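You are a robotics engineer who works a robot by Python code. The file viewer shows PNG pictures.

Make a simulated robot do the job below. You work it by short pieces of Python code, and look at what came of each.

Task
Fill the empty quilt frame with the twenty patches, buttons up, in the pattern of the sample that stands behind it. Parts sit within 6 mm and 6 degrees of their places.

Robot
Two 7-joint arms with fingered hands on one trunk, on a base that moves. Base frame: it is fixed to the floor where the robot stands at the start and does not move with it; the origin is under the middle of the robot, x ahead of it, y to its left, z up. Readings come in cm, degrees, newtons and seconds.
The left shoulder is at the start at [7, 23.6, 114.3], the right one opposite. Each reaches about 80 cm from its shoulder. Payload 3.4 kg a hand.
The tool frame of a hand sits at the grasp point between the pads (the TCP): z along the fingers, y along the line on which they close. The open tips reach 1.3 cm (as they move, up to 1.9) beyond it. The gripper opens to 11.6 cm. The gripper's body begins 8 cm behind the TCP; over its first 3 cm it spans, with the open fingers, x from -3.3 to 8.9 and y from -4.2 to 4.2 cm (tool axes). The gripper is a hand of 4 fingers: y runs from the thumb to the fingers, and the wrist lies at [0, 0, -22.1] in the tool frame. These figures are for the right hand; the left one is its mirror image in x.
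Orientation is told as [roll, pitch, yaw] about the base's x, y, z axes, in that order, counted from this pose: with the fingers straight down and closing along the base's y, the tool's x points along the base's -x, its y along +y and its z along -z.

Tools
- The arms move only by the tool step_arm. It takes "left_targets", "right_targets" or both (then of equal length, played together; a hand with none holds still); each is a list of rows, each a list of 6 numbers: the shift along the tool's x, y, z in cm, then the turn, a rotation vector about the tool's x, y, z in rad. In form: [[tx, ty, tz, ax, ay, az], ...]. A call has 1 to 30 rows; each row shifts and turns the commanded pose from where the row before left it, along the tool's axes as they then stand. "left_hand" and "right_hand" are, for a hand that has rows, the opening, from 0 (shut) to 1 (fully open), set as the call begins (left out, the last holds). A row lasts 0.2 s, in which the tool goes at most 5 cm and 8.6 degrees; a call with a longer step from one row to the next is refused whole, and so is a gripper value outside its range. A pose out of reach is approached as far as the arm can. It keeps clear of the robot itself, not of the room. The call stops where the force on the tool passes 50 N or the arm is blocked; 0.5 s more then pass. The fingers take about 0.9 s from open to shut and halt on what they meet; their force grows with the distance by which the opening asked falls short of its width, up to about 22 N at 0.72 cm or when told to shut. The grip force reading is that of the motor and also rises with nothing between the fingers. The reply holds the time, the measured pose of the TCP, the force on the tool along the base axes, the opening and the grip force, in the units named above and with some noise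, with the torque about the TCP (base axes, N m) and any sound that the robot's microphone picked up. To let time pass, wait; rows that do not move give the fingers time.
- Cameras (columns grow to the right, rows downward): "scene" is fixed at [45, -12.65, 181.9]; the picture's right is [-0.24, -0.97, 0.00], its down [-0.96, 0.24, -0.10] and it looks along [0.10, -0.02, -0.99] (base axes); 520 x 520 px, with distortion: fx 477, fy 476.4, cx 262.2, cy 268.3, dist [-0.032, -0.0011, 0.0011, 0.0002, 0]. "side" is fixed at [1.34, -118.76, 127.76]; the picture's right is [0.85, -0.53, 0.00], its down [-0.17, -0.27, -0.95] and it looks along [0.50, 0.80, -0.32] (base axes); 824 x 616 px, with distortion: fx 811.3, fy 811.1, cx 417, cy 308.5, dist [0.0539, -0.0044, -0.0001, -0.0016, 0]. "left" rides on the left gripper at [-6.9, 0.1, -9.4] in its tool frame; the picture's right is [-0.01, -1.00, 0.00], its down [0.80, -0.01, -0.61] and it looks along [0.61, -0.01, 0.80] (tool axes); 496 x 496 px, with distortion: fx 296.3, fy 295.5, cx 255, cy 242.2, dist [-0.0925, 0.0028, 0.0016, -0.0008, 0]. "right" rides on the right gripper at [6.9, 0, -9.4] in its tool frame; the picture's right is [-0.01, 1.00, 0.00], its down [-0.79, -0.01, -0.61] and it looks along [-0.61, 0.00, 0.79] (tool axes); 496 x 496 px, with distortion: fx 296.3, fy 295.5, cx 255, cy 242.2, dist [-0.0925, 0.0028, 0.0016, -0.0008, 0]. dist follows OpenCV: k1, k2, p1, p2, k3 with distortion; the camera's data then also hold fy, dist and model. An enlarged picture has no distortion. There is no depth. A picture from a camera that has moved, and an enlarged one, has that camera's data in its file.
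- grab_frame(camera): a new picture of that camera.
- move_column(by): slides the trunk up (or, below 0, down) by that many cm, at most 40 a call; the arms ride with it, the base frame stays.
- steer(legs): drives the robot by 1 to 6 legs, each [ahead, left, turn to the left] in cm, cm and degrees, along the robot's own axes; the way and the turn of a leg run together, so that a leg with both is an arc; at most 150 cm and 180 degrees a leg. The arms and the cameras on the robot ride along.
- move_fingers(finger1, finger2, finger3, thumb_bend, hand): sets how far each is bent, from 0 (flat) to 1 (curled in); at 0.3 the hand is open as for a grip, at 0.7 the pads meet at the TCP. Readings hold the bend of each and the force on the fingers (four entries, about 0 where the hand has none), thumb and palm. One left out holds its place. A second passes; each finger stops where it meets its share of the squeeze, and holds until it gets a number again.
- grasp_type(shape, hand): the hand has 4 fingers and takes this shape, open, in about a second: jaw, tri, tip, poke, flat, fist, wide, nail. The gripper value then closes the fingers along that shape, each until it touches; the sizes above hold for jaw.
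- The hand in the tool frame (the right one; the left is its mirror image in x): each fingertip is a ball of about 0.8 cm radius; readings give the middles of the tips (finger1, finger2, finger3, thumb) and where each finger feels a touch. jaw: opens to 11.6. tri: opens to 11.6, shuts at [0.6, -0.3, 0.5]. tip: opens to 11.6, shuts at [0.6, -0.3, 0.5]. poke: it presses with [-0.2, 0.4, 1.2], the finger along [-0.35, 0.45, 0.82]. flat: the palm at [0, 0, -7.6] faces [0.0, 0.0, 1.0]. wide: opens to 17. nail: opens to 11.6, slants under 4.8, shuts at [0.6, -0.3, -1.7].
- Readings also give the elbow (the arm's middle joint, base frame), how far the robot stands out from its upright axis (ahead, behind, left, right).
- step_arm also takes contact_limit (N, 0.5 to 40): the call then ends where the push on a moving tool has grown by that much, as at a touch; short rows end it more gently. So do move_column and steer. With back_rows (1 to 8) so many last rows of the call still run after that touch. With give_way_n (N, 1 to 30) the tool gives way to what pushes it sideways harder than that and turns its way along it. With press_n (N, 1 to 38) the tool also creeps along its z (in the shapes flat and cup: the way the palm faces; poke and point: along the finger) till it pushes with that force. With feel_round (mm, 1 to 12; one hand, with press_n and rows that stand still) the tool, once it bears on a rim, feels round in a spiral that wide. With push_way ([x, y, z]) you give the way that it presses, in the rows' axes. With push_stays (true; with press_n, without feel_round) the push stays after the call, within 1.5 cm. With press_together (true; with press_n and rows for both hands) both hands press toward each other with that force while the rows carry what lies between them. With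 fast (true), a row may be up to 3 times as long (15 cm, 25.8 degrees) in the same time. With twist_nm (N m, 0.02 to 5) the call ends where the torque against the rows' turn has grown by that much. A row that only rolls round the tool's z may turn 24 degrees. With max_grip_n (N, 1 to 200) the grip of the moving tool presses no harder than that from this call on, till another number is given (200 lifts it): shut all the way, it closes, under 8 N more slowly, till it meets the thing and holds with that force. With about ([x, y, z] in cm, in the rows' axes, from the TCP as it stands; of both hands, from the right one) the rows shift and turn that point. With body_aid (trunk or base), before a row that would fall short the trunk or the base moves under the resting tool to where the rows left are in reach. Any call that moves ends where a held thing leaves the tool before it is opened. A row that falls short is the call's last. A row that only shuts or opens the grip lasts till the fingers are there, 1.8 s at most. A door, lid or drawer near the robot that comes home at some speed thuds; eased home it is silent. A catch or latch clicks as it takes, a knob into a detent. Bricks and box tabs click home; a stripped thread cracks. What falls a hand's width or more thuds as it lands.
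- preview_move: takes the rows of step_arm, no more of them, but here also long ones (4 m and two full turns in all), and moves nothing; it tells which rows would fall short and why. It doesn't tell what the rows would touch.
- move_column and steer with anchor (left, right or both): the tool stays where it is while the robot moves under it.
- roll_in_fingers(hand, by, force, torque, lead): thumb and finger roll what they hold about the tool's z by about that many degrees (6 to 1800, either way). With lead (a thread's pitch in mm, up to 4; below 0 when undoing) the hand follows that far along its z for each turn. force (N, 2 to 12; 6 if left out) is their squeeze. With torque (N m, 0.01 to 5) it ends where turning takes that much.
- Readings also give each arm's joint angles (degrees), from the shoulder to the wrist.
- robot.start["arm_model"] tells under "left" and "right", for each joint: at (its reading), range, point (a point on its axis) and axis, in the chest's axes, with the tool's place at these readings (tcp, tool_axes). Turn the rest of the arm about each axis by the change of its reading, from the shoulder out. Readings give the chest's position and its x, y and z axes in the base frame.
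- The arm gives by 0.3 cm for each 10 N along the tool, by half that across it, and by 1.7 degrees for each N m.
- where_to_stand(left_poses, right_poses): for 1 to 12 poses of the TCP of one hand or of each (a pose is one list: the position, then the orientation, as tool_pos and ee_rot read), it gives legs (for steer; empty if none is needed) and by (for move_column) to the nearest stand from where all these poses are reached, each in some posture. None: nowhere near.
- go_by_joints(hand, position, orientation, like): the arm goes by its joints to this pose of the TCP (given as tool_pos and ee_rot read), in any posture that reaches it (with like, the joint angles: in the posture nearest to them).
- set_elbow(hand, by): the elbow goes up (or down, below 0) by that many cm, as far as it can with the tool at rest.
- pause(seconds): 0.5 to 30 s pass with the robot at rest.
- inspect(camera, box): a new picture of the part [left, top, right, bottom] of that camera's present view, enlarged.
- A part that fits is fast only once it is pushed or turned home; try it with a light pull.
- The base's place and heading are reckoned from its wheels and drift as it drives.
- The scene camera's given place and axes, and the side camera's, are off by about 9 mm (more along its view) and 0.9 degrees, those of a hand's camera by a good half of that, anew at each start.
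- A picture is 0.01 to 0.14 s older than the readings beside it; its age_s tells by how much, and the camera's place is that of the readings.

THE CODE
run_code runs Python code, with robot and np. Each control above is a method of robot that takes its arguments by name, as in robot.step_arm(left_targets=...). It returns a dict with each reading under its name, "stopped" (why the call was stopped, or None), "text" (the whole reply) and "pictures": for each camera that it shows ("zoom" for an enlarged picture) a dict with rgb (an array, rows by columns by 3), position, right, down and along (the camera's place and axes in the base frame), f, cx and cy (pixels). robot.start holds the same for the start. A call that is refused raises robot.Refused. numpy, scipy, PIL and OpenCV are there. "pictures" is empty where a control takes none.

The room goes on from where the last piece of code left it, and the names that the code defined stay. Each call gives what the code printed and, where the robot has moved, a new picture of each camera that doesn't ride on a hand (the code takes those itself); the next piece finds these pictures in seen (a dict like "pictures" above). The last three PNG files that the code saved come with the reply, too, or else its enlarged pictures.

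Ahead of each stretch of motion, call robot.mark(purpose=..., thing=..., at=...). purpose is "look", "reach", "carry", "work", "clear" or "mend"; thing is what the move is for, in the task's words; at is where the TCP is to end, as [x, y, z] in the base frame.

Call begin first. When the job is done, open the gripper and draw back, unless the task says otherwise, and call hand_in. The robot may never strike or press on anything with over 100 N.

Request:
begin()

```text
The code runs in /workdir/runs/start0.
t: 0.0
left_tool_pos: [41.14, -0.47, 101.81]
left_ee_rot: [0.1, 0.2, 0.0]
left_ft_force: [-0.3, 0.2, -0.4]
left_ft_torque: [0.02, 0.0, 0.02]
left_finger_gap: 11.62
left_gripper_force: 0.0
left_shape: jaw
left_bend: [0.3, 0.3, 0.3, 0.3]
left_finger forces: [0.0, 0.0, 0.1, 0.1, 0.0, 0.1]
left_fingertips: [[-1.89, 6.57, 0.52], [1.87, 6.61, 0.48], [1.86, -6.68, 0.51], [-1.88, -6.6, 0.54]]
left_joint angles: [89.5, 14.8, -72.5, 96.9, -88.4, 107.3, -7.7]
left_elbow: [34.08, 28.1, 114.98]
right_tool_pos: [34.48, -32.64, 98.67]
right_ee_rot: [0.0, 0.2, 0.1]
right_ft_force: [0.5, -0.1, 0.3]
right_ft_torque: [0.0, 0.03, 0.0]
right_finger_gap: 11.6
right_gripper_force: 0.1
right_shape: jaw
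right_bend: [0.3, 0.3, 0.3, 0.3]
right_finger forces: [0.0, 0.1, 0.1, 0.1, 0.0, 0.1]
right_fingertips: [[1.93, 6.61, 0.52], [-1.86, 6.6, 0.56], [-1.93, -6.59, 0.45], [1.88, -6.6, 0.42]]
right_joint angles: [26.1, 80.9, -9.2, 130.7, -85.1, 108.2, 134.2]
right_elbow: [11.67, -50.39, 111.12]
trunk travel left (down, up): [-65.0, 29.0]
robot x, y, heading: [0.25, -0.04, 0.1]
stands out: [50.7, 26.3, 34.1, 57.8]
chest position: [0.26, -0.17, 114.29]
chest axes: [[1.0, 0.0, -0.0023], [0.0, 1.0, 0.0013], [0.0023, -0.0013, 1.0]]
at 0 s; pictures: scene, side
```

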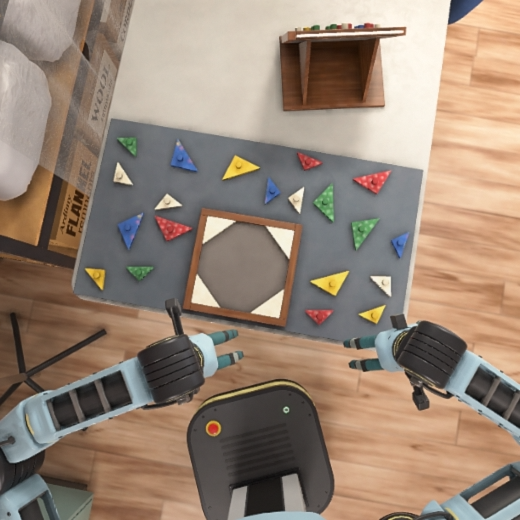

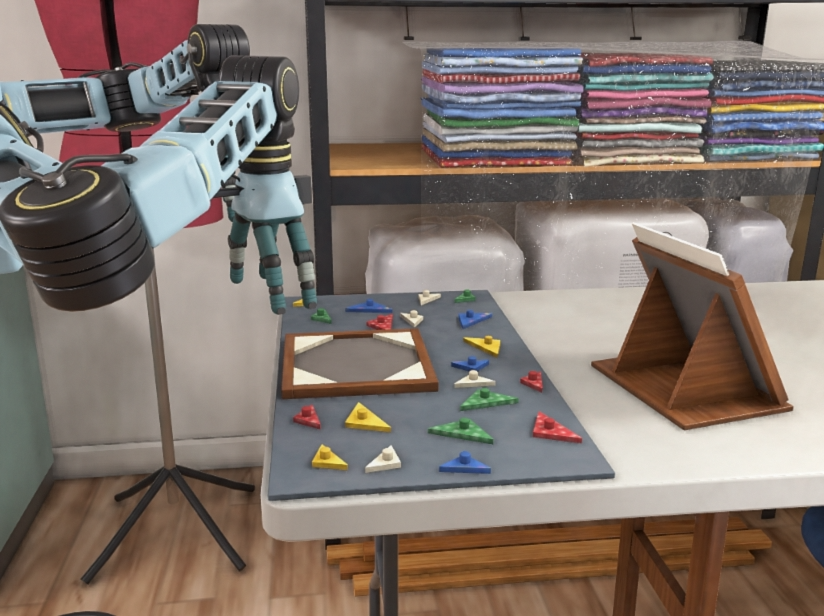

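```python
from PIL import Image
import cv2
print(robot.start.keys())
for k,v in robot.start['pictures'].items():
    print(k,{a:(b if a!='rgb' else b.shape) for a,b in v.items()})
print(robot.start['arm_model'])
r=robot.inspect(camera='scene',box=[260,0,420,130]); Image.fromarray(r['pictures']['zoom']['rgb']).save('a.png')
print({a:(b if a!='rgb' else b.shape) for a,b in r['pictures']['zoom'].items()})
r=robot.inspect(camera='scene',box=[160,185,320,345]); Image.fromarray(r['pictures']['zoom']['rgb']).save('b.png')
r=robot.inspect(camera='side',box=[570,200,820,450]); Image.fromarray(r['pictures']['zoom']['rgb']).save('c.png')
```

```text
dict_keys(['stopped', 'text', 't', 'left_tool_pos', 'left_ee_rot', 'left_ft_force', 'left_ft_torque', 'left_finger_gap', 'left_gripper_force', 'left_shape', 'left_bend', 'left_finger forces', 'left_fingertips', 'left_joint angles', 'left_elbow', 'right_tool_pos', 'right_ee_rot', 'right_ft_force', 'right_ft_torque', 'right_finger_gap', 'right_gripper_force', 'right_shape', 'right_bend', 'right_finger forces', 'right_fingertips', 'right_joint angles', 'right_elbow', 'trunk travel left (down, up)', 'robot x, y, heading', 'stands out', 'chest position', 'chest axes', 'pictures', 'arm_model'])
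scene {'position': array([ 45.  , -12.65, 181.9 ]), 'right': array([-0.243, -0.97 ,  0.   ]), 'down': array([-0.9649,  0.2417, -0.1026]), 'along': array([ 0.0995, -0.0249, -0.9947]), 'f': 477.0, 'cx': 262.2, 'cy': 268.3, 'fy': 476.4, 'dist': array([-0.032 , -0.0011,  0.0011,  0.0002,  0.    ]), 'model': 'radial', 'age_s': 0.024, 'rgb': (520, 520, 3)}
right {'position': array([ 27.53, -32.75, 108.34]), 'right': array([ 7.8e-03,  1.0e+00, -5.0e-04]), 'down': array([ 0.7949, -0.006 ,  0.6067]), 'along': array([ 0.6067, -0.0051, -0.7949]), 'f': 296.3, 'cx': 255.0, 'cy': 242.2, 'fy': 295.5, 'dist': array([-0.0925,  0.0028,  0.0016, -0.0008,  0.    ]), 'model': 'radial', 'age_s': 0.017, 'rgb': (496, 496, 3)}
left {'position': array([ 48.09,  -0.39, 111.45]), 'right': array([ 9.1e-03, -1.0e+00, -2.0e-04]), 'down': array([-0.7952, -0.0074,  0.6063]), 'along': array([-0.6062, -0.0053, -0.7953]), 'f': 296.3, 'cx': 255.0, 'cy': 242.2, 'fy': 295.5, 'dist': array([-0.0925,  0.0028,  0.0016, -0.0008,  0.    ]), 'model': 'radial', 'age_s': 0.02, 'rgb': (496, 496, 3)}
side {'position': array([   1.34, -118.76,  127.76]), 'right': array([ 0.8494, -0.5278,  0.    ]), 'down': array([-0.1708, -0.2749, -0.9462]), 'along': array([ 0.4994,  0.8037, -0.3236]), 'f': 811.3, 'cx': 417.0, 'cy': 308.5, 'fy': 811.1, 'dist': array([ 0.0539, -0.0044, -0.0001, -0.0016,  0.    ]), 'model': 'radial', 'age_s': 0.047, 'rgb': (616, 824, 3)}
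{'left': {'at': [89.55, 14.84, -72.52, 96.94, -88.37, 107.26, -7.74], 'range': [[-66.0, 170.0], [-23.0, 147.0], [-147.0, 147.0], [2.0, 144.0], [-164.0, 164.0], [-115.0, 115.0], [-172.0, 172.0]], 'point': [[6.73, 17.07, 0.0], [6.73, 23.76, -0.01], [14.66, 25.86, -0.05], [33.87, 28.12, 0.7], [37.95, 19.34, 3.69], [40.58, -0.18, 9.85], [40.6, -0.18, 4.35]], 'axis': [[0.0, -1.0, 0.0013], [0.0055, 0.0013, 1.0], [-0.9666, -0.2561, 0.0057], [0.0716, -0.2916, -0.9539], [-0.1274, 0.9458, -0.2987], [0.9909, 0.1346, 0.0034], [-0.0037, 0.0016, 1.0]], 'slides': [False, False, False, False, False, False, False], 'tcp': [40.66, -0.21, -12.29], 'tool_axes': [[-1.0, 0.0001, -0.0037], [0.0001, 1.0, -0.0016], [0.0037, -0.0016, -1.0]]}, 'right': {'at': [26.05, 80.92, -9.21, 130.7, -85.08, 108.24, 134.24], 'range': [[-66.0, 170.0], [-23.0, 147.0], [-147.0, 147.0], [2.0, 144.0], [-164.0, 164.0], [-115.0, 115.0], [-172.0, 172.0]], 'point': [[6.73, -16.77, 0.05], [6.73, -23.46, 0.06], [7.3, -31.56, -1.1], [11.37, -50.4, -2.94], [19.91, -46.05, 0.36], [33.92, -32.36, 6.84], [33.94, -32.37, 1.34]], 'axis': [[0.0, -1.0, 0.0013], [-0.8974, -0.0006, -0.4413], [0.0696, -0.9877, -0.1403], [-0.2865, -0.1545, 0.9455], [0.679, 0.6635, 0.3142], [-0.698, 0.7161, -0.0038], [0.0035, -0.0019, -1.0]], 'slides': [False, False, False, False, False, False, False], 'tcp': [34.0, -32.4, -15.3], 'tool_axes': [[-1.0, -0.0004, -0.0035], [-0.0004, 1.0, -0.0019], [0.0035, -0.0019, -1.0]]}}
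{'position': array([ 45.  , -12.65, 181.9 ]), 'right': array([-0.243, -0.97 ,  0.   ]), 'down': array([-0.9649,  0.2417, -0.1026]), 'along': array([ 0.0995, -0.0249, -0.9947]), 'f': 1526.9, 'cx': 7.0, 'cy': 884.8, 'age_s': 0.024, 'rgb': (520, 520, 3)}
at 0 s; pictures: a.png, b.png, c.png
```

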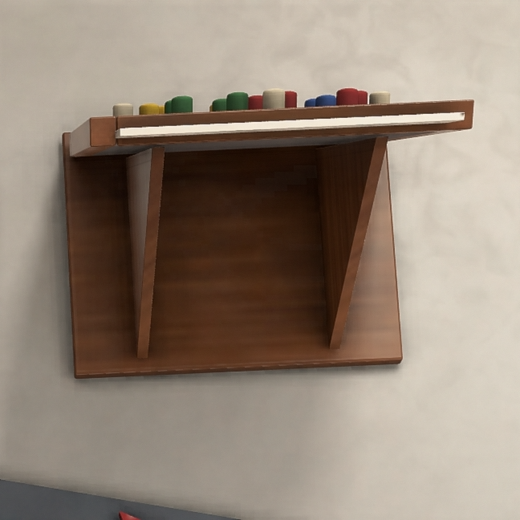

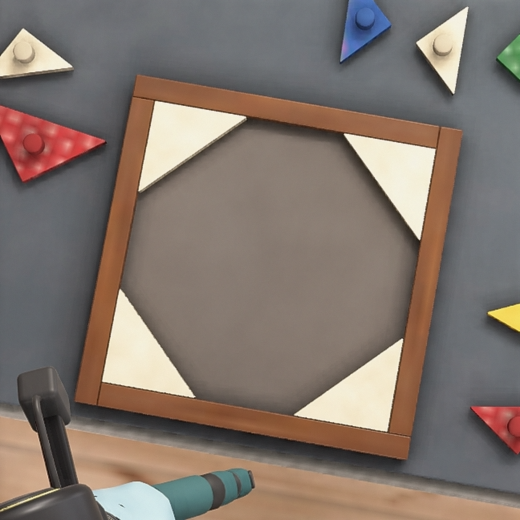

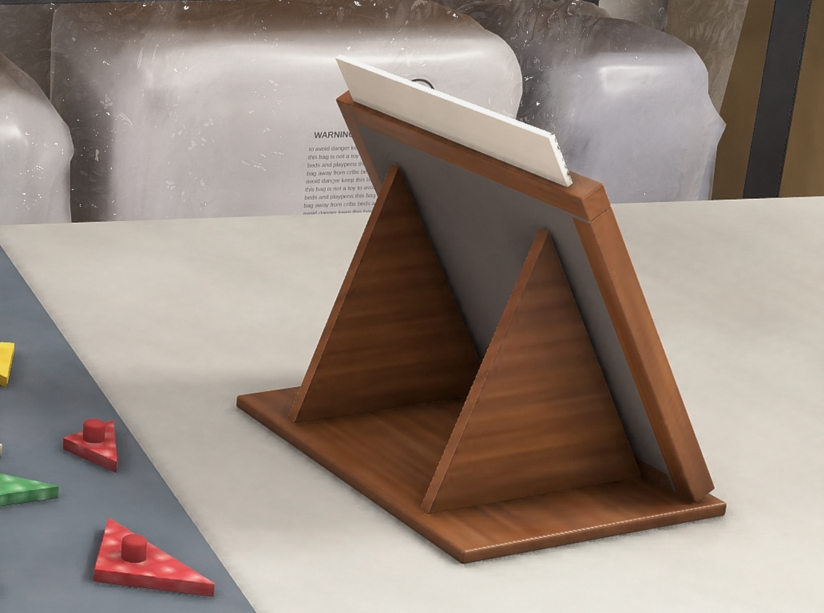

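```python
import numpy as np, cv2
from PIL import Image
from scipy.spatial.transform import Rotation as Rot
def camR(p): return np.array([p['right'],p['down'],p['along']],float)
def camK(p): return np.array([[p['f'],0,p['cx']],[0,p.get('fy',p['f']),p['cy']],[0,0,1]],float)
def camD(p): return np.array(p.get('dist',np.zeros(5)),float)
def rays(p,uv):
    uv=np.array(uv,float).reshape(-1,1,2)
    n=cv2.undistortPoints(uv,camK(p),camD(p)).reshape(-1,2)
    d=np.c_[n,np.ones(len(n))]@camR(p)
    return d/np.linalg.norm(d,axis=1,keepdims=True)
def onz(p,uv,z):
    d=rays(p,uv); o=np.array(p['position'],float)
    return o+d*((z-o[2])/d[:,2])[:,None]
def proj(p,X):
    X=np.array(X,float).reshape(-1,3)
    c=(X-np.array(p['position']))@camR(p).T
    uv,_=cv2.projectPoints(c,np.zeros(3),np.zeros(3),camK(p),camD(p))
    return uv.reshape(-1,2)
def tri(ps,uvs):
    A=np.zeros((3,3));b=np.zeros(3);L=[]
    for p,uv in zip(ps,uvs):
        d=rays(p,uv)[0];o=np.array(p['position'],float)
        M=np.eye(3)-np.outer(d,d);A+=M;b+=M@o;L.append((M,o))
    X=np.linalg.solve(A,b)
    return X,[round(float(np.linalg.norm(M@(X-o))),2) for M,o in L]
def save(p,n,s=1):
    im=p['rgb'] if isinstance(p,dict) else p
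    if s!=1: im=cv2.resize(im,None,fx=s,fy=s,interpolation=cv2.INTER_CUBIC)
    Image.fromarray(im).save(n)
S0=robot.start['pictures']['scene'];D0=robot.start['pictures']['side']
np.set_printoptions(precision=2,suppress=True,linewidth=150)
for n,a,b in [('mat far right',(423,170),(613,475)),('mat near right',(402,345),(269,497)),('mat far left',(112,119),(488,291)),
  ('frame FR',(302,224),(438,381)),('frame NR',(285,326),(281,389)),('frame FL',(202,208),(422,330)),('frame NL',(183,308),(285,334)),
  ('stand NR',(384,106),(686,425)),('stand NL',(283,110),(592,363)),('sample top R',(405,31),(743,277)),('ylw btn',(377,315),(325,451)),('red btn',(374,181),(550,422))]:
    print(n,*tri([S0,D0],[a,b]))
save(robot.start['pictures']['left'],'a.png');save(robot.start['pictures']['right'],'b.png')
save(S0,'c.png',2)
```

```text
mat far right [ 68.58 -56.54  75.91] [0.12, 0.12]
mat near right [ 30.91 -40.52  76.77] [0.88, 0.88]
mat far left [98.04  9.75 76.68] [0.42, 0.42]
frame FR [ 62.69 -26.11  78.35] [0.08, 0.08]
frame NR [ 41.77 -16.86  78.53] [0.28, 0.28]
frame FL [72.1  -5.75 78.09] [0.43, 0.43]
frame NL [50.96  3.51 78.69] [0.17, 0.17]
stand NR [ 85.91 -52.28  76.08] [0.35, 0.35]
stand NL [ 90.54 -29.12  76.07] [0.27, 0.27]
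sample top R [ 92.15 -53.21  96.36] [0.69, 0.69]
ylw btn [ 39.22 -36.74  78.47] [0.27, 0.27]
red btn [ 68.52 -44.42  77.85] [0.09, 0.09]
at 0 s; pictures: a.png, b.png, c.png
```

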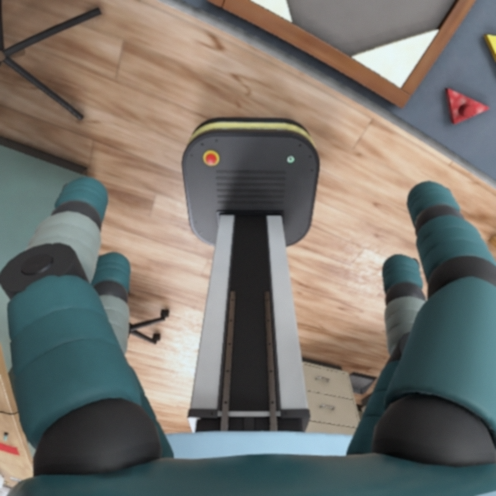

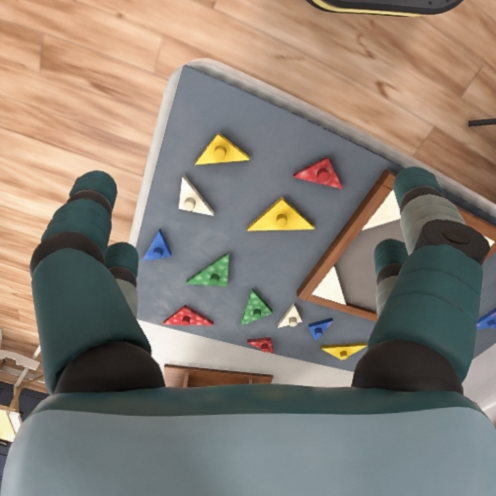

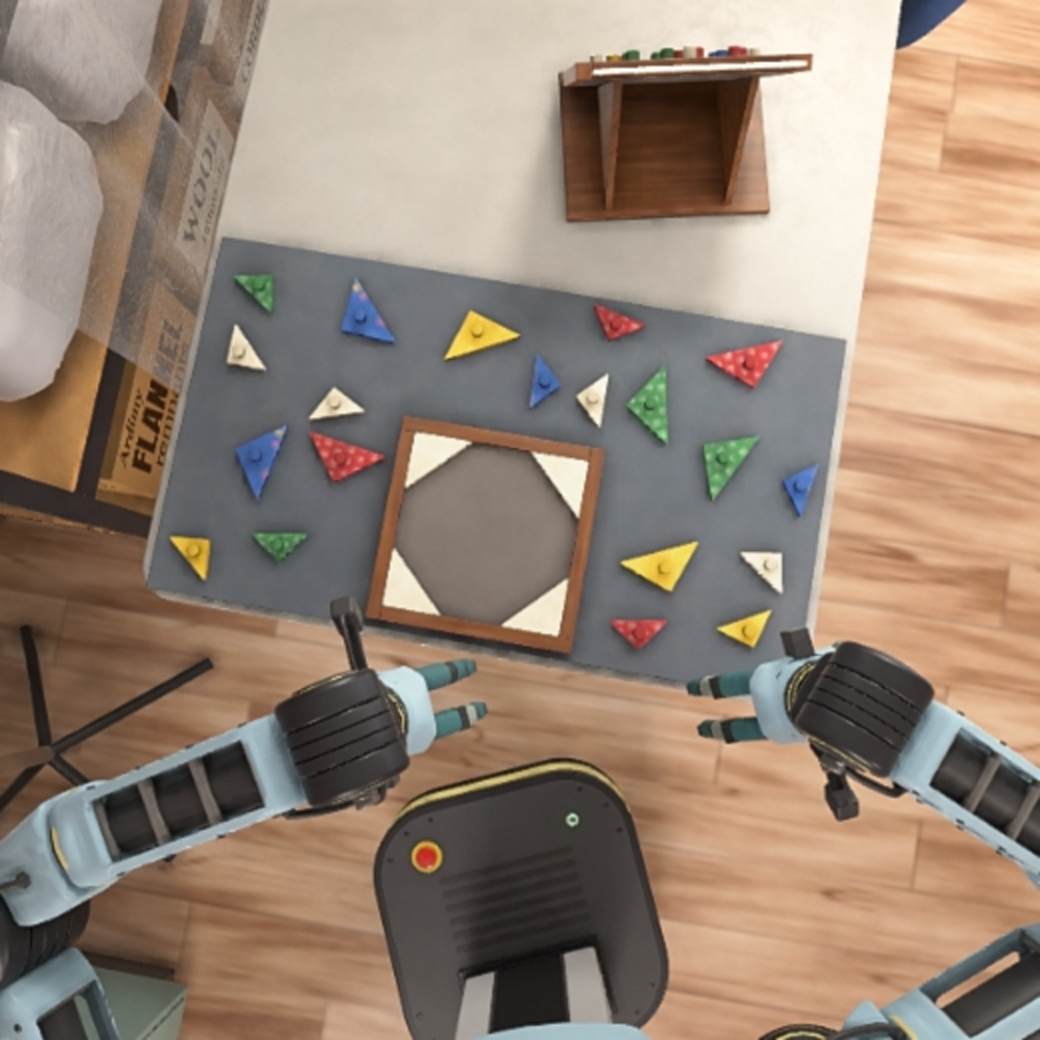

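```python
Z={}
for n,box in [('a',[70,115,230,295]),('b',[210,120,370,280]),('c',[280,160,450,340])]:
    r=robot.inspect(camera='scene',box=box); Z[n]=r['pictures']['zoom']; save(Z[n],n+'.png',2); print(Z[n]['rgb'].shape)
```

```text
(520, 520, 3)
(520, 520, 3)
(520, 520, 3)
at 0 s; pictures: a.png, b.png, c.png
```

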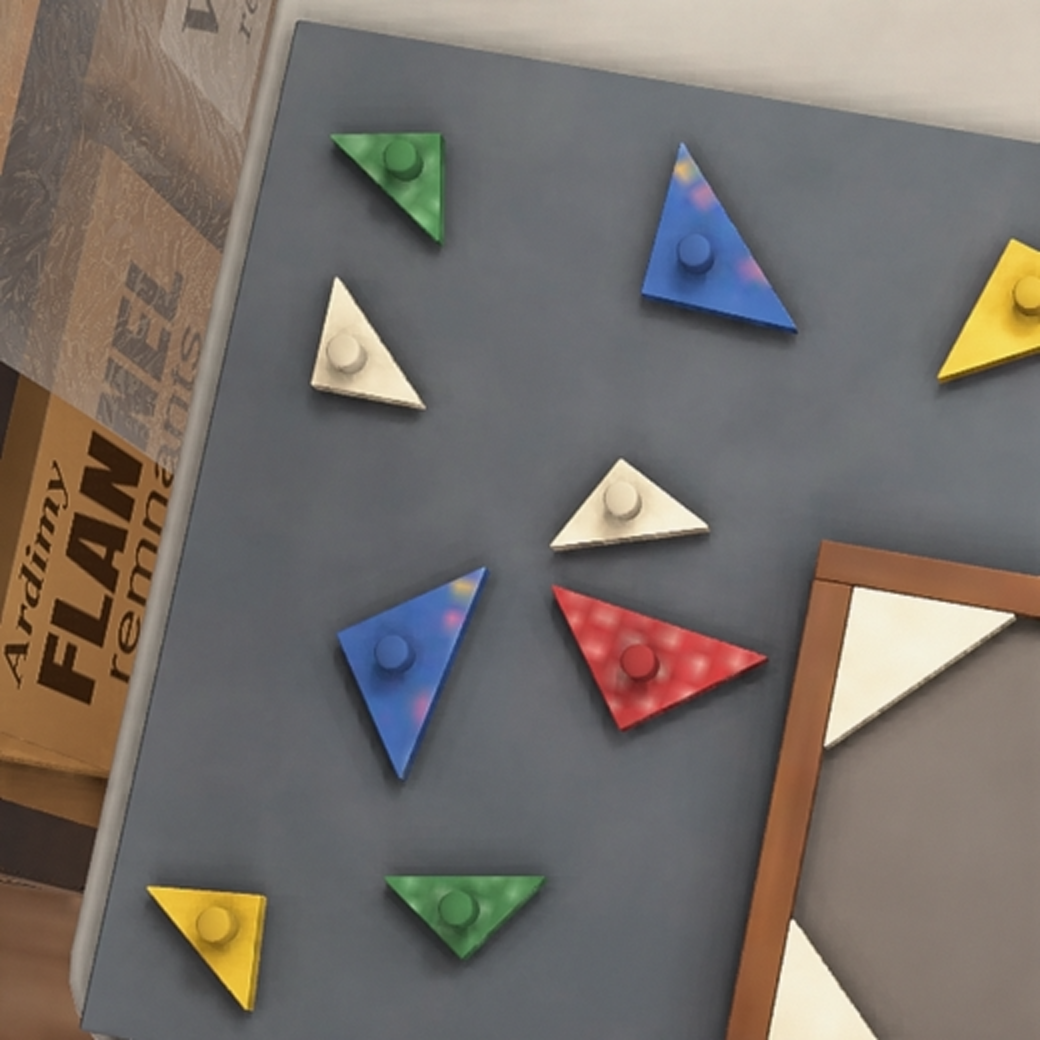

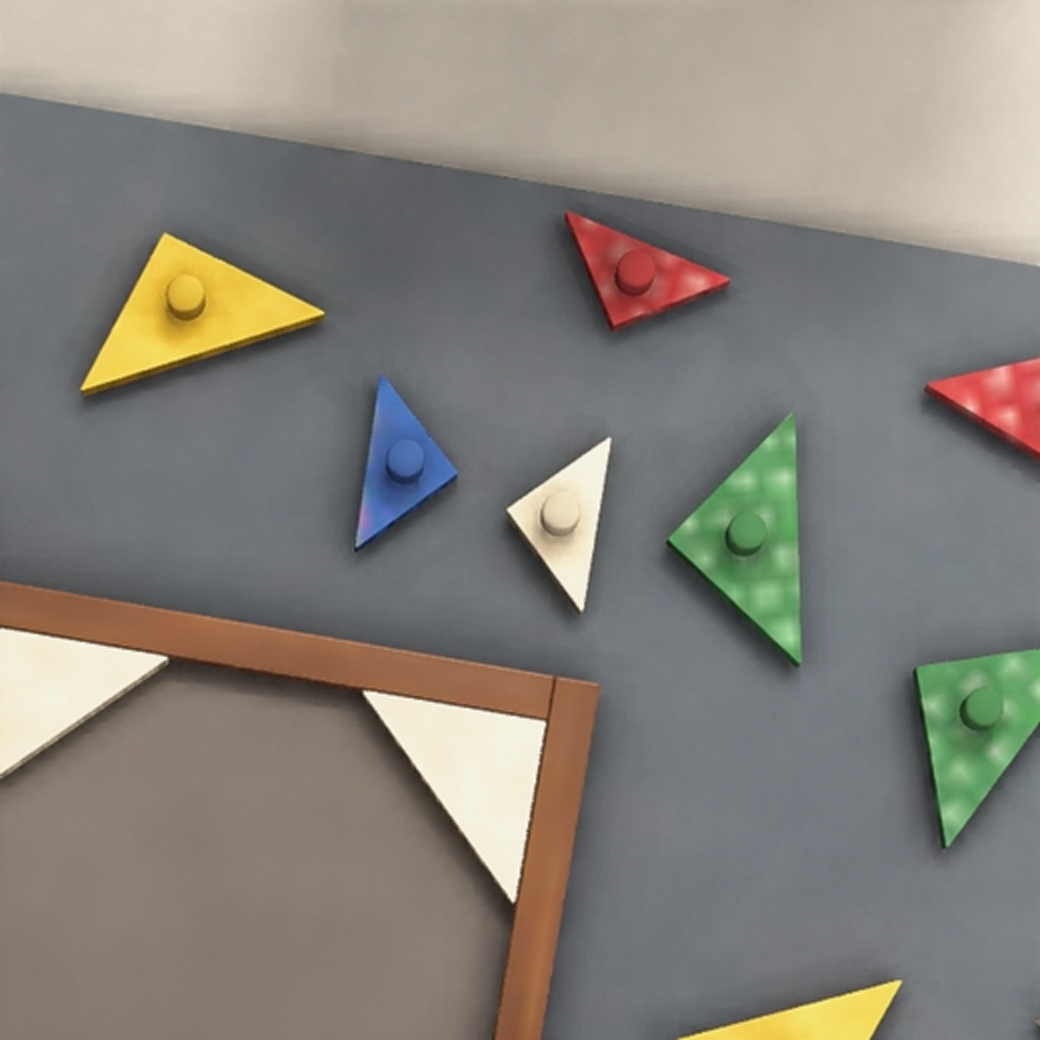

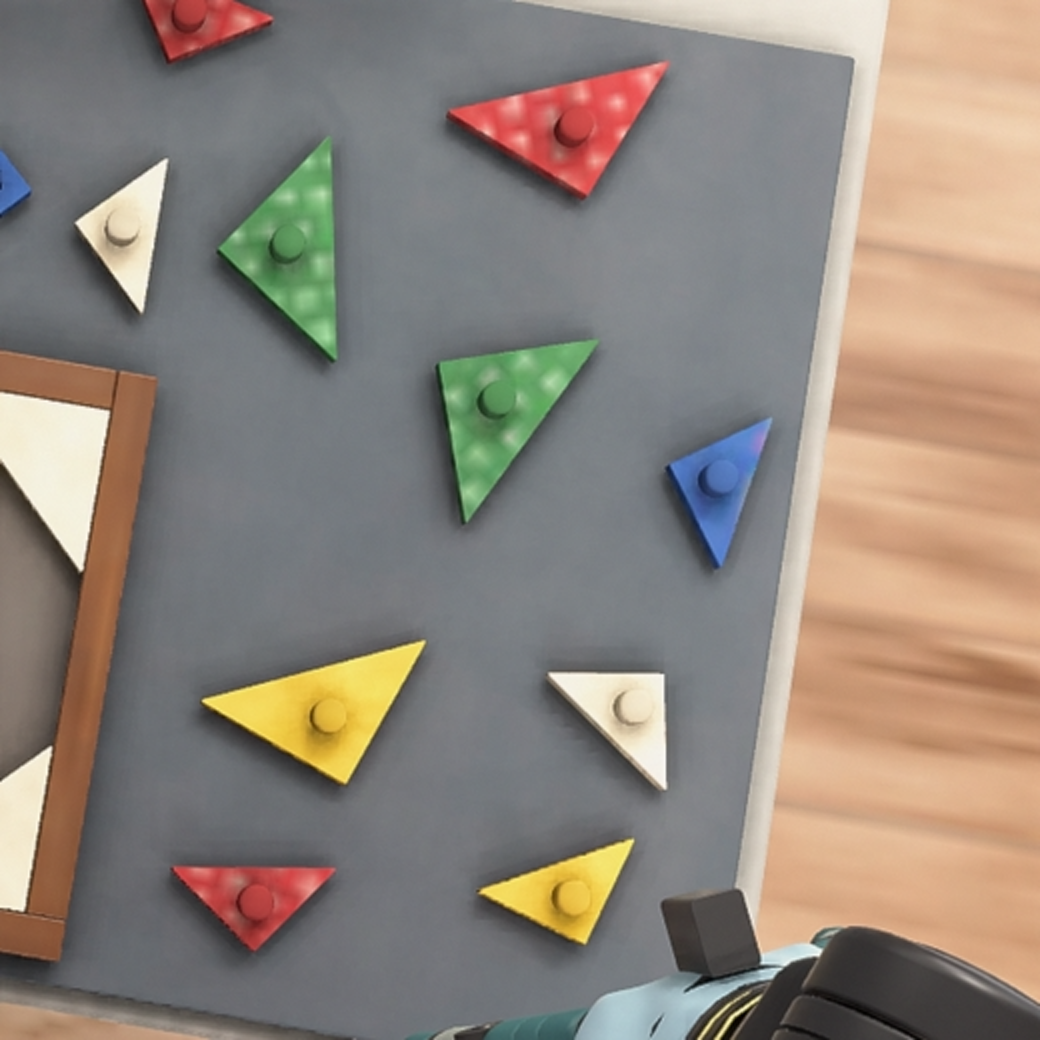

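```python
for n,box in [('a',[280,385,430,480]),('b',[270,310,450,410]),('c',[230,440,560,616])]:
    r=robot.inspect(camera='side',box=box); Z['s'+n]=r['pictures']['zoom']; save(Z['s'+n],n+'.png',1); print(Z['s'+n]['rgb'].shape,Z['s'+n]['f'])
print(onz(S0,[(265,382),(200,395),(300,385)],25))
print(onz(D0,[(385,616),(385,540)],0))
```

```text
(613, 824, 3) 4467.7
(613, 824, 3) 3721.7
(613, 824, 3) 2033.3
[[ 24.61  -8.47  25.  ]
 [ 25.68  12.88  25.  ]
 [ 20.93 -19.2   25.  ]]
[[76.93 16.75  0.  ]
 [91.4  42.16  0.  ]]
at 0 s; pictures: a.png, b.png, c.png
```

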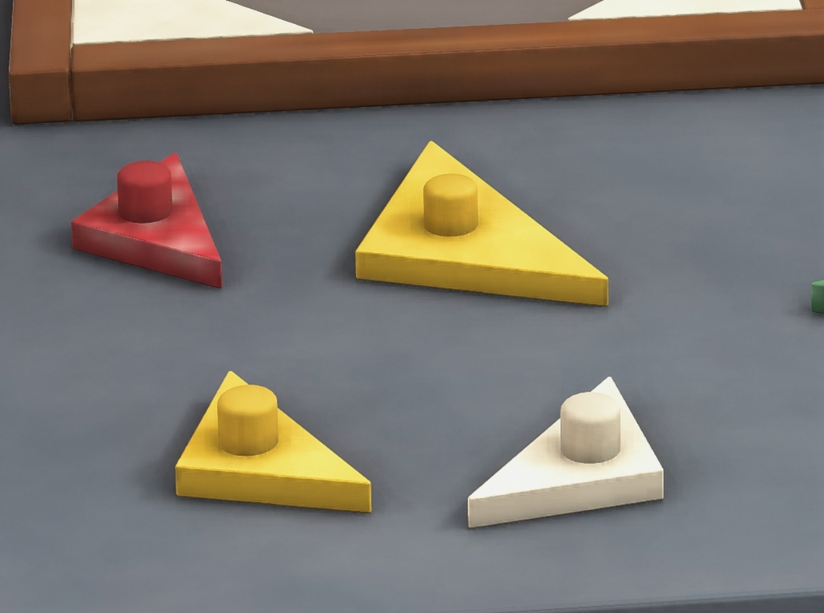

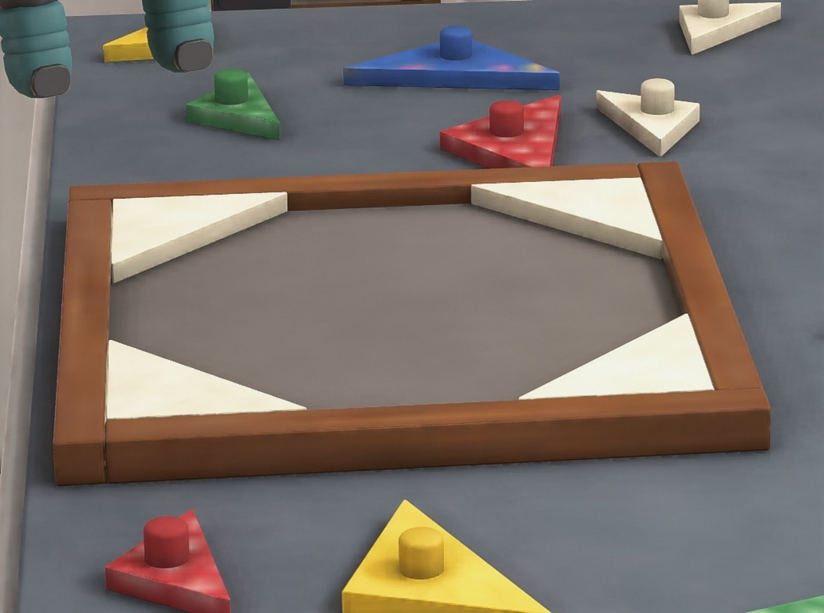

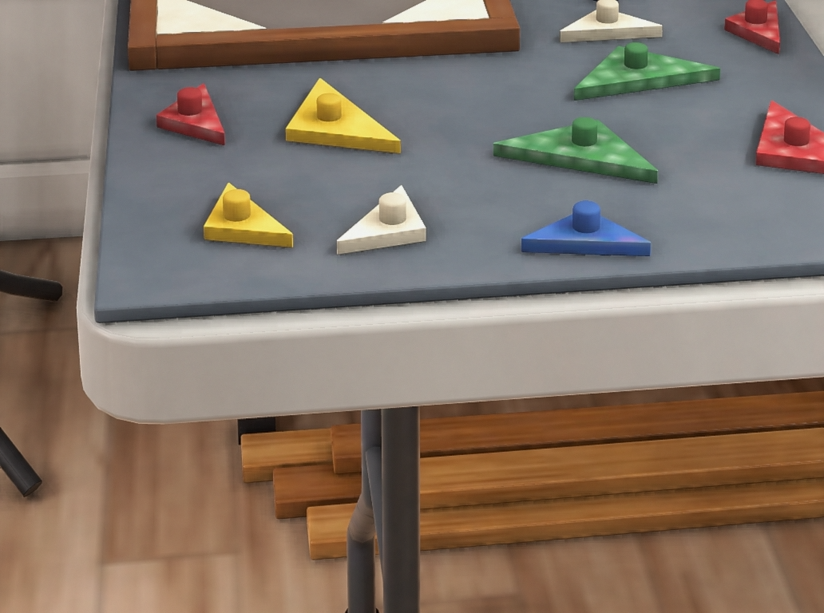

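```python
from scipy.optimize import least_squares
from scipy.ndimage import map_coordinates, gaussian_filter
P0={'gS1':(128,145),'wS1':(122,175),'wS2':(168,203),'yS1':(97,276),'gS2':(140,272),'rS1':(309,161),'bS1':(271,191),'wS3':(297,200),'bS2':(400,244),'wS4':(382,283),'yS2':(374,315),'rS2':(319,316),
'bL1':(181,158),'yL1':(239,166),'bL2':(130,229),'rL1':(170,228),'gL1':(325,203),'rL2':(374,181),'gL2':(364,231),'yL2':(331,284)}
ZP={}
for k,(u,v) in P0.items():
    ZP[k]=robot.inspect(camera='scene',box=[u-43,v-43,u+44,v+44])['pictures']['zoom']
ZM=76.4
def initfit(p,k,z):
    im=p['rgb'].astype(float)
    lab=cv2.cvtColor(p['rgb'],cv2.COLOR_RGB2LAB).astype(float)
    if k[0]=='w': m=lab[...,0]>175
    else: m=np.hypot(lab[...,1]-127,lab[...,2]-123)>20
    n,l=cv2.connectedComponents(m.astype(np.uint8))
    c=proj(p,onz(S0,[P0[k]],z))[0].astype(int)
    lab_=l[c[1],c[0]]
    pts=np.argwhere(l==lab_)[:,::-1].astype(np.float32)
    a,t=cv2.minEnclosingTriangle(pts.reshape(-1,1,2))
    V=onz(p,t.reshape(3,2),z)[:,:2]
    L=[np.linalg.norm(V[(i+1)%3]-V[(i+2)%3]) for i in range(3)]
    i=int(np.argmax(L)); cen=V.mean(0); d=V[i]-cen
    return cen,np.degrees(np.arctan2(d[1],d[0])),sorted(L)
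PI={}
for k in P0:
    c,a,L=initfit(ZP[k],k,ZM+0.6); PI[k]=np.r_[c,a]; print(k,c,round(a,1),np.array(L))
ZF=robot.inspect(camera='scene',box=[172,197,312,337])['pictures']['zoom']; save(ZF,'a.png',2)
```

```text
gS1 [90.58  7.17] -59.1 [4.69 4.76 6.72]
wS1 [83.77 10.6 ] 109.7 [4.54 4.58 6.49]
wS2 [75.05  1.7 ] -7.0 [4.5  4.52 6.37]
yS1 [62.64 20.59] -63.8 [4.89 4.89 6.9 ]
gS2 [61.42 11.21] 166.2 [4.63 4.7  6.59]
rS1 [ 76.58 -31.31] 142.4 [4.84 4.86 6.83]
bS1 [ 71.95 -21.49] -112.6 [4.54 4.57 6.44]
wS3 [ 68.7  -26.71] 66.7 [4.5  4.54 6.39]
bS2 [ 53.42 -46.45] 55.1 [4.58 4.63 6.53]
wS4 [ 47.39 -43.25] 119.8 [35.55 36.36 50.43]
yS2 [ 39.75 -36.44] -175.8 [4.77 4.78 6.75]
rS2 [ 42.47 -24.84] 165.1 [4.65 4.66 6.56]
bL1 [84.31 -3.69] 107.6 [6.5  6.54 9.23]
yL1 [ 78.92 -15.77] 3.7 [6.84 6.86 9.69]
bL2 [71.29 11.18] 55.9 [6.63 6.68 9.45]
rL1 [69.12  2.19] 147.4 [6.65 6.65 9.39]
gL1 [ 66.4  -32.83] 75.9 [6.54 6.6  9.29]
rL2 [ 68.67 -44.42] 178.4 [6.74 6.79 9.57]
gL2 [ 58.34 -39.01] 39.4 [6.53 6.56 9.25]
yL2 [ 48.74 -29.28] -179.0 [6.65 6.67 9.41]
at 0 s; pictures: a.png
```

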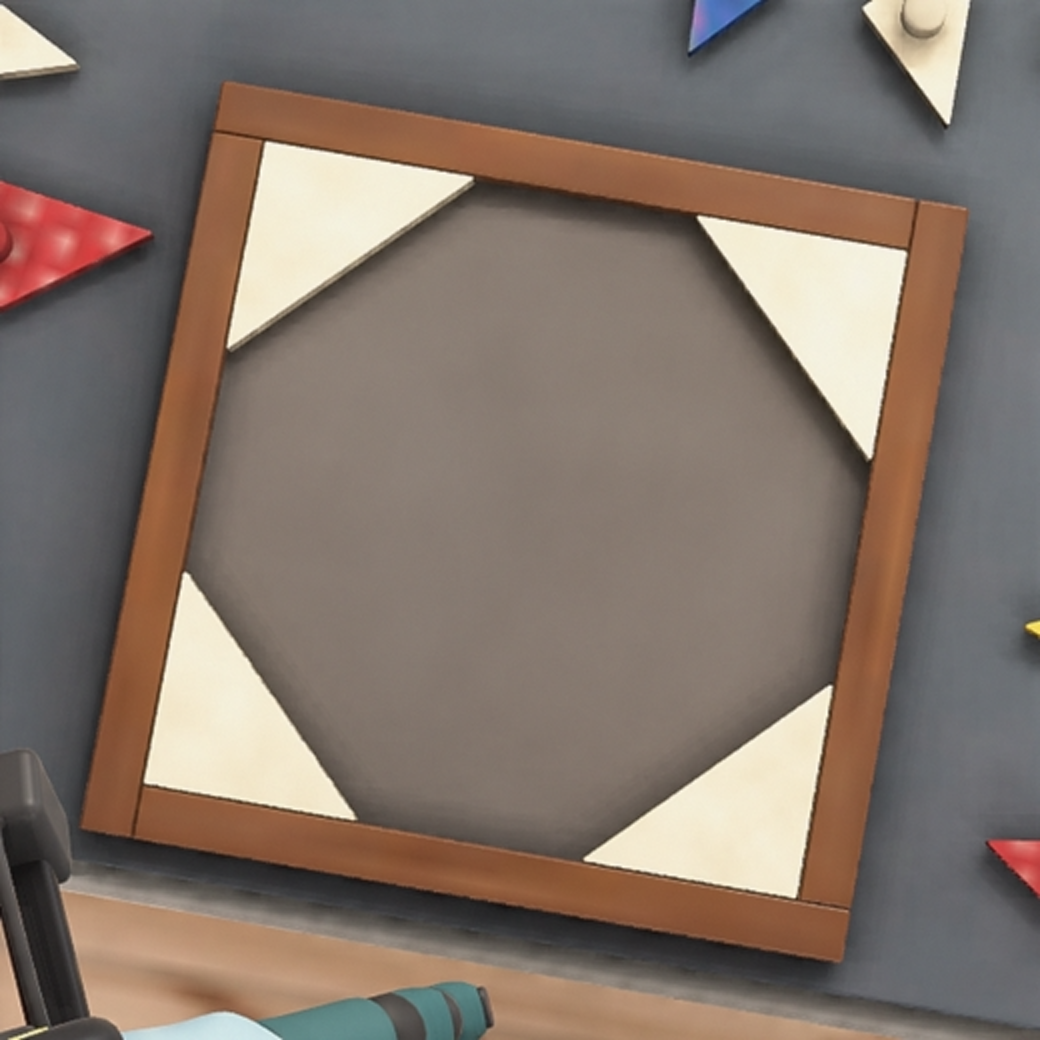

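```python
PI['wS4']=np.r_[onz(S0,[(382.5,283)],77)[0,:2],-60.]
TH=0.8;BR=0.7;BH=1.2
def triV(L): return np.array([[L*2**.5/3,0],[-L*2**.5/6,L/2**.5],[-L*2**.5/6,-L/2**.5]])
def rot2(a):
    a=np.radians(a);return np.array([[np.cos(a),-np.sin(a)],[np.sin(a),np.cos(a)]])
def edge_search(img,uv,nrm,w,sig=None):
    s=np.arange(-w-1,w+1.01,0.25)
    P=uv[:,None,:]+s[None,:,None]*nrm[:,None,:]
    tng=np.c_[-nrm[:,1],nrm[:,0]]
    val=0
    for o in(-1,0,1):
        Q=P+o*tng[:,None,:]
        val=val+np.stack([map_coordinates(img[...,c],[Q[...,1],Q[...,0]],order=1,mode='nearest') for c in range(img.shape[2])],-1)/3
    g=np.linalg.norm(val[:,8:]-val[:,:-8],axis=-1);ss=s[4:-4]
    gw=g*np.exp(-0.5*(ss/(sig or w))**2)
    i=gw.argmax(1);off=np.zeros(len(uv));st=np.zeros(len(uv))
    for j,ii in enumerate(i):
        while ii+1<len(ss) and g[j,ii+1]>g[j,ii]: ii+=1
        while ii>0 and g[j,ii-1]>g[j,ii]: ii-=1
        a,b=max(0,ii-6),min(len(ss),ii+7);ww=np.clip(g[j,a:b]-0.7*g[j,ii],0,None)+1e-9
        off[j]=(ww*ss[a:b]).sum()/ww.sum();st[j]=g[j,ii]
    inside=(uv[:,0]>3)&(uv[:,1]>3)&(uv[:,0]<img.shape[1]-4)&(uv[:,1]<img.shape[0]-4)
    return uv+off[:,None]*nrm,st*inside
def prep(p,s=0.6): return gaussian_filter(p['rgb'].astype(float),(s,s,0))
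def sil_pts(p,x,L,z0,n=16):
    V=triV(L)@rot2(x[2]).T+x[:2];out=[];dirs=[];t=np.linspace(.1,.9,n)
    for i in range(3):
        a,b=V[i],V[(i+1)%3];d=(b-a)/np.linalg.norm(b-a);nn=np.array([d[1],-d[0]])
        vis=(np.array(p['position'][:2])-a)@nn>0
        out.append(np.c_[a+t[:,None]*(b-a),np.full(n,z0 if vis else z0+TH)]);dirs.append(np.tile(np.r_[d,0],(n,1)))
    return np.vstack(out),np.vstack(dirs)
def fit_patch(p,x,L,z0,freeL=False,ws=(10,5,3)):
    img=prep(p);q=np.r_[x,L]
    for w in ws:
        X,Dd=sil_pts(p,q[:3],q[3],z0);uv=proj(p,X);t=proj(p,X+0.05*Dd)-uv;t/=np.linalg.norm(t,axis=1,keepdims=True);nr=np.c_[t[:,1],-t[:,0]]
        e,st=edge_search(img,uv,nr,w);ok=st>8
        def res(y):
            return (((proj(p,sil_pts(p,y[:3],y[3] if freeL else L,z0)[0])-e)*nr).sum(1))[ok]
        s=least_squares(res,q if freeL else q[:3],loss='soft_l1',f_scale=0.5);q=s.x if freeL else np.r_[s.x,L]
    return q,np.sqrt(np.mean(s.fun**2))
def fit_btn(p,c,z,r=BR):
    img=prep(p);th=np.linspace(0,2*np.pi,48,endpoint=False);U=np.c_[np.cos(th),np.sin(th)];q=np.r_[c,r]
    f=lambda y:proj(p,np.c_[y[:2]+y[2]*U,np.full(len(U),z)])
    for w in(7,4,3):
        uv=f(q);nr=uv-uv.mean(0);nr/=np.linalg.norm(nr,axis=1,keepdims=True)
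        e,st=edge_search(img,uv,nr,w)
        s=least_squares(lambda y:((f(y)-e)*nr).sum(1),q,loss='cauchy',f_scale=0.5);q=s.x
    return q
PS={}
for k in P0:
    q,r=fit_patch(ZP[k],PI[k],4.4 if k[1]=='S' else 6.4,ZM,True,(14,8,5,3));PS[k]=q
    b=fit_btn(ZP[k],q[:2],ZM+TH+BH)
    print(k,q,round(r,2),'btn',rot2(-q[2])@(b[:2]-q[:2]),round(b[2],2))
px=np.array([(263,141),(908,251),(799,897),(143,783),(475,179),(696,216),(871,462),(832,684),(583,859),(358,819),(185,571),(227,349),(225,82),(969,210),(843,953),(81,827)])/2-0.25
F=onz(ZF,px,ZM+1.45)[:,:2];print(F)
print([np.linalg.norm(F[i]-F[(i+1)%4]) for i in range(4)],[np.linalg.norm(F[12+i]-F[12+(i+1)%4]) for i in range(4)])
print([np.linalg.norm(F[a]-F[b]) for a,b in[(0,4),(1,5),(1,6),(2,7),(2,8),(3,9),(3,10),(0,11)]])
```

```text
gS1 [ 90.7    7.3  -58.35   4.2 ] 0.15 btn [ 0.16 -0.  ] 0.89
wS1 [ 83.83  10.6  110.21   4.29] 1.43 btn [0.29 0.18] 0.66
wS2 [75.14  1.65 -6.76  4.2 ] 0.08 btn [ 0.08 -0.01] 0.66
yS1 [ 62.75  20.65 -63.71   4.47] 0.06 btn [ 0.29 -0.06] 0.66
gS2 [ 61.51  11.33 165.7    4.32] 0.21 btn [0.3  0.15] 0.65
rS1 [ 76.69 -31.3  142.58   4.13] 0.2 btn [ 0.25 -0.11] 0.82
bS1 [  72.06  -21.48 -112.29    4.33] 0.08 btn [ 0.31 -0.15] 0.62
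wS3 [ 68.74 -26.76  66.38   4.35] 0.05 btn [0.27 0.06] 0.66
bS2 [ 53.56 -46.6   55.6    4.24] 0.08 btn [0.12 0.06] 0.89
wS4 [ 45.83 -40.57 -59.47   4.27] 0.08 btn [0.09 0.  ] 0.66
yS2 [  39.75  -36.47 -175.78    4.45] 0.22 btn [ 0.18 -0.13] 0.68
rS2 [ 42.48 -24.89 165.35   4.48] 0.26 btn [ 0.28 -0.06] 0.65
bL1 [ 84.48  -3.72 107.48   6.15] 0.08 btn [0.44 0.2 ] 0.65
yL1 [ 79.16 -15.76   3.87   6.05] 0.07 btn [-0.06  0.06] 0.76
bL2 [71.4  11.39 55.62  6.  ] 0.09 btn [0.15 0.02] 0.66
rL1 [ 69.27   2.31 147.32   6.19] 0.16 btn [0.25 0.14] 0.82
gL1 [ 66.56 -32.91  76.58   6.17] 0.13 btn [0.28 0.05] 0.79
rL2 [ 68.74 -44.72 178.8    6.12] 0.13 btn [ 0.28 -0.22] 0.75
gL2 [ 58.39 -39.12  39.24   6.25] 0.12 btn [0.23 0.14] 0.78
yL2 [  48.76  -29.36 -179.17    6.34] 0.09 btn [ 0.24 -0.1 ] 0.78
[[ 69.75  -6.26]
 [ 61.82 -24.16]
 [ 44.02 -16.28]
 [ 51.94   1.6 ]
 [ 67.09 -12.14]
 [ 64.39 -18.28]
 [ 55.95 -21.52]
 [ 49.84 -18.76]
 [ 46.64 -10.41]
 [ 49.38  -4.28]
 [ 57.73  -1.03]
 [ 63.89  -3.76]
 [ 71.78  -5.57]
 [ 62.58 -26.24]
 [ 42.13 -17.12]
 [ 51.13   3.66]]
[np.float64(19.5823190405014), np.float64(19.46901851321715), np.float64(19.556054023266817), np.float64(19.470931500349046)] [np.float64(22.626966336852917), np.float64(22.392374012755294), np.float64(22.651002231420623), np.float64(22.623875087578096)]
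[np.float64(6.460494149726982), np.float64(6.416496803468644), np.float64(6.4472191799783065), np.float64(6.324330404370757), np.float64(6.427303786349991), np.float64(6.416562529654546), np.float64(6.361295758555124), np.float64(6.374744024009644)]
at 0 s; pictures: none, as the robot has not moved
```

```python
def draw_patch(im,p,q,L,z0,s=1,o=(0,0),col=(255,0,255),btn=0.25,bot=True):
    V=triV(L)@rot2(q[2]).T+q[:2]
    for z,c in ([(z0,(0,255,255))] if bot else [])+[(z0+TH,col)]:
        uv=(proj(p,np.c_[V,np.full(3,z)])-o+0.5)*s-0.5
        cv2.polylines(im,[np.round(uv*16).astype(np.int32)],True,c,1,cv2.LINE_AA,4)
def tile(ks,draw=True):
    T=[]
    for k in ks:
        p=ZP[k];c=proj(p,np.r_[PS[k][:2],77])[0].astype(int);o=c-130
        im=cv2.resize(p['rgb'][o[1]:o[1]+260,o[0]:o[0]+260],None,fx=2,fy=2,interpolation=cv2.INTER_CUBIC)
        if draw: draw_patch(im,p,PS[k],PS[k][3],ZM,2,o)
        T.append(im)
    return np.vstack([np.hstack(T[:3]),np.hstack(T[3:])])
ks=['gS1','rS1','yS1','rS2','wS2','bS2']
save(tile(ks),'a.png');save(tile(ks,False),'b.png')
```

```text
at 0 s; pictures: a.png, b.png
```

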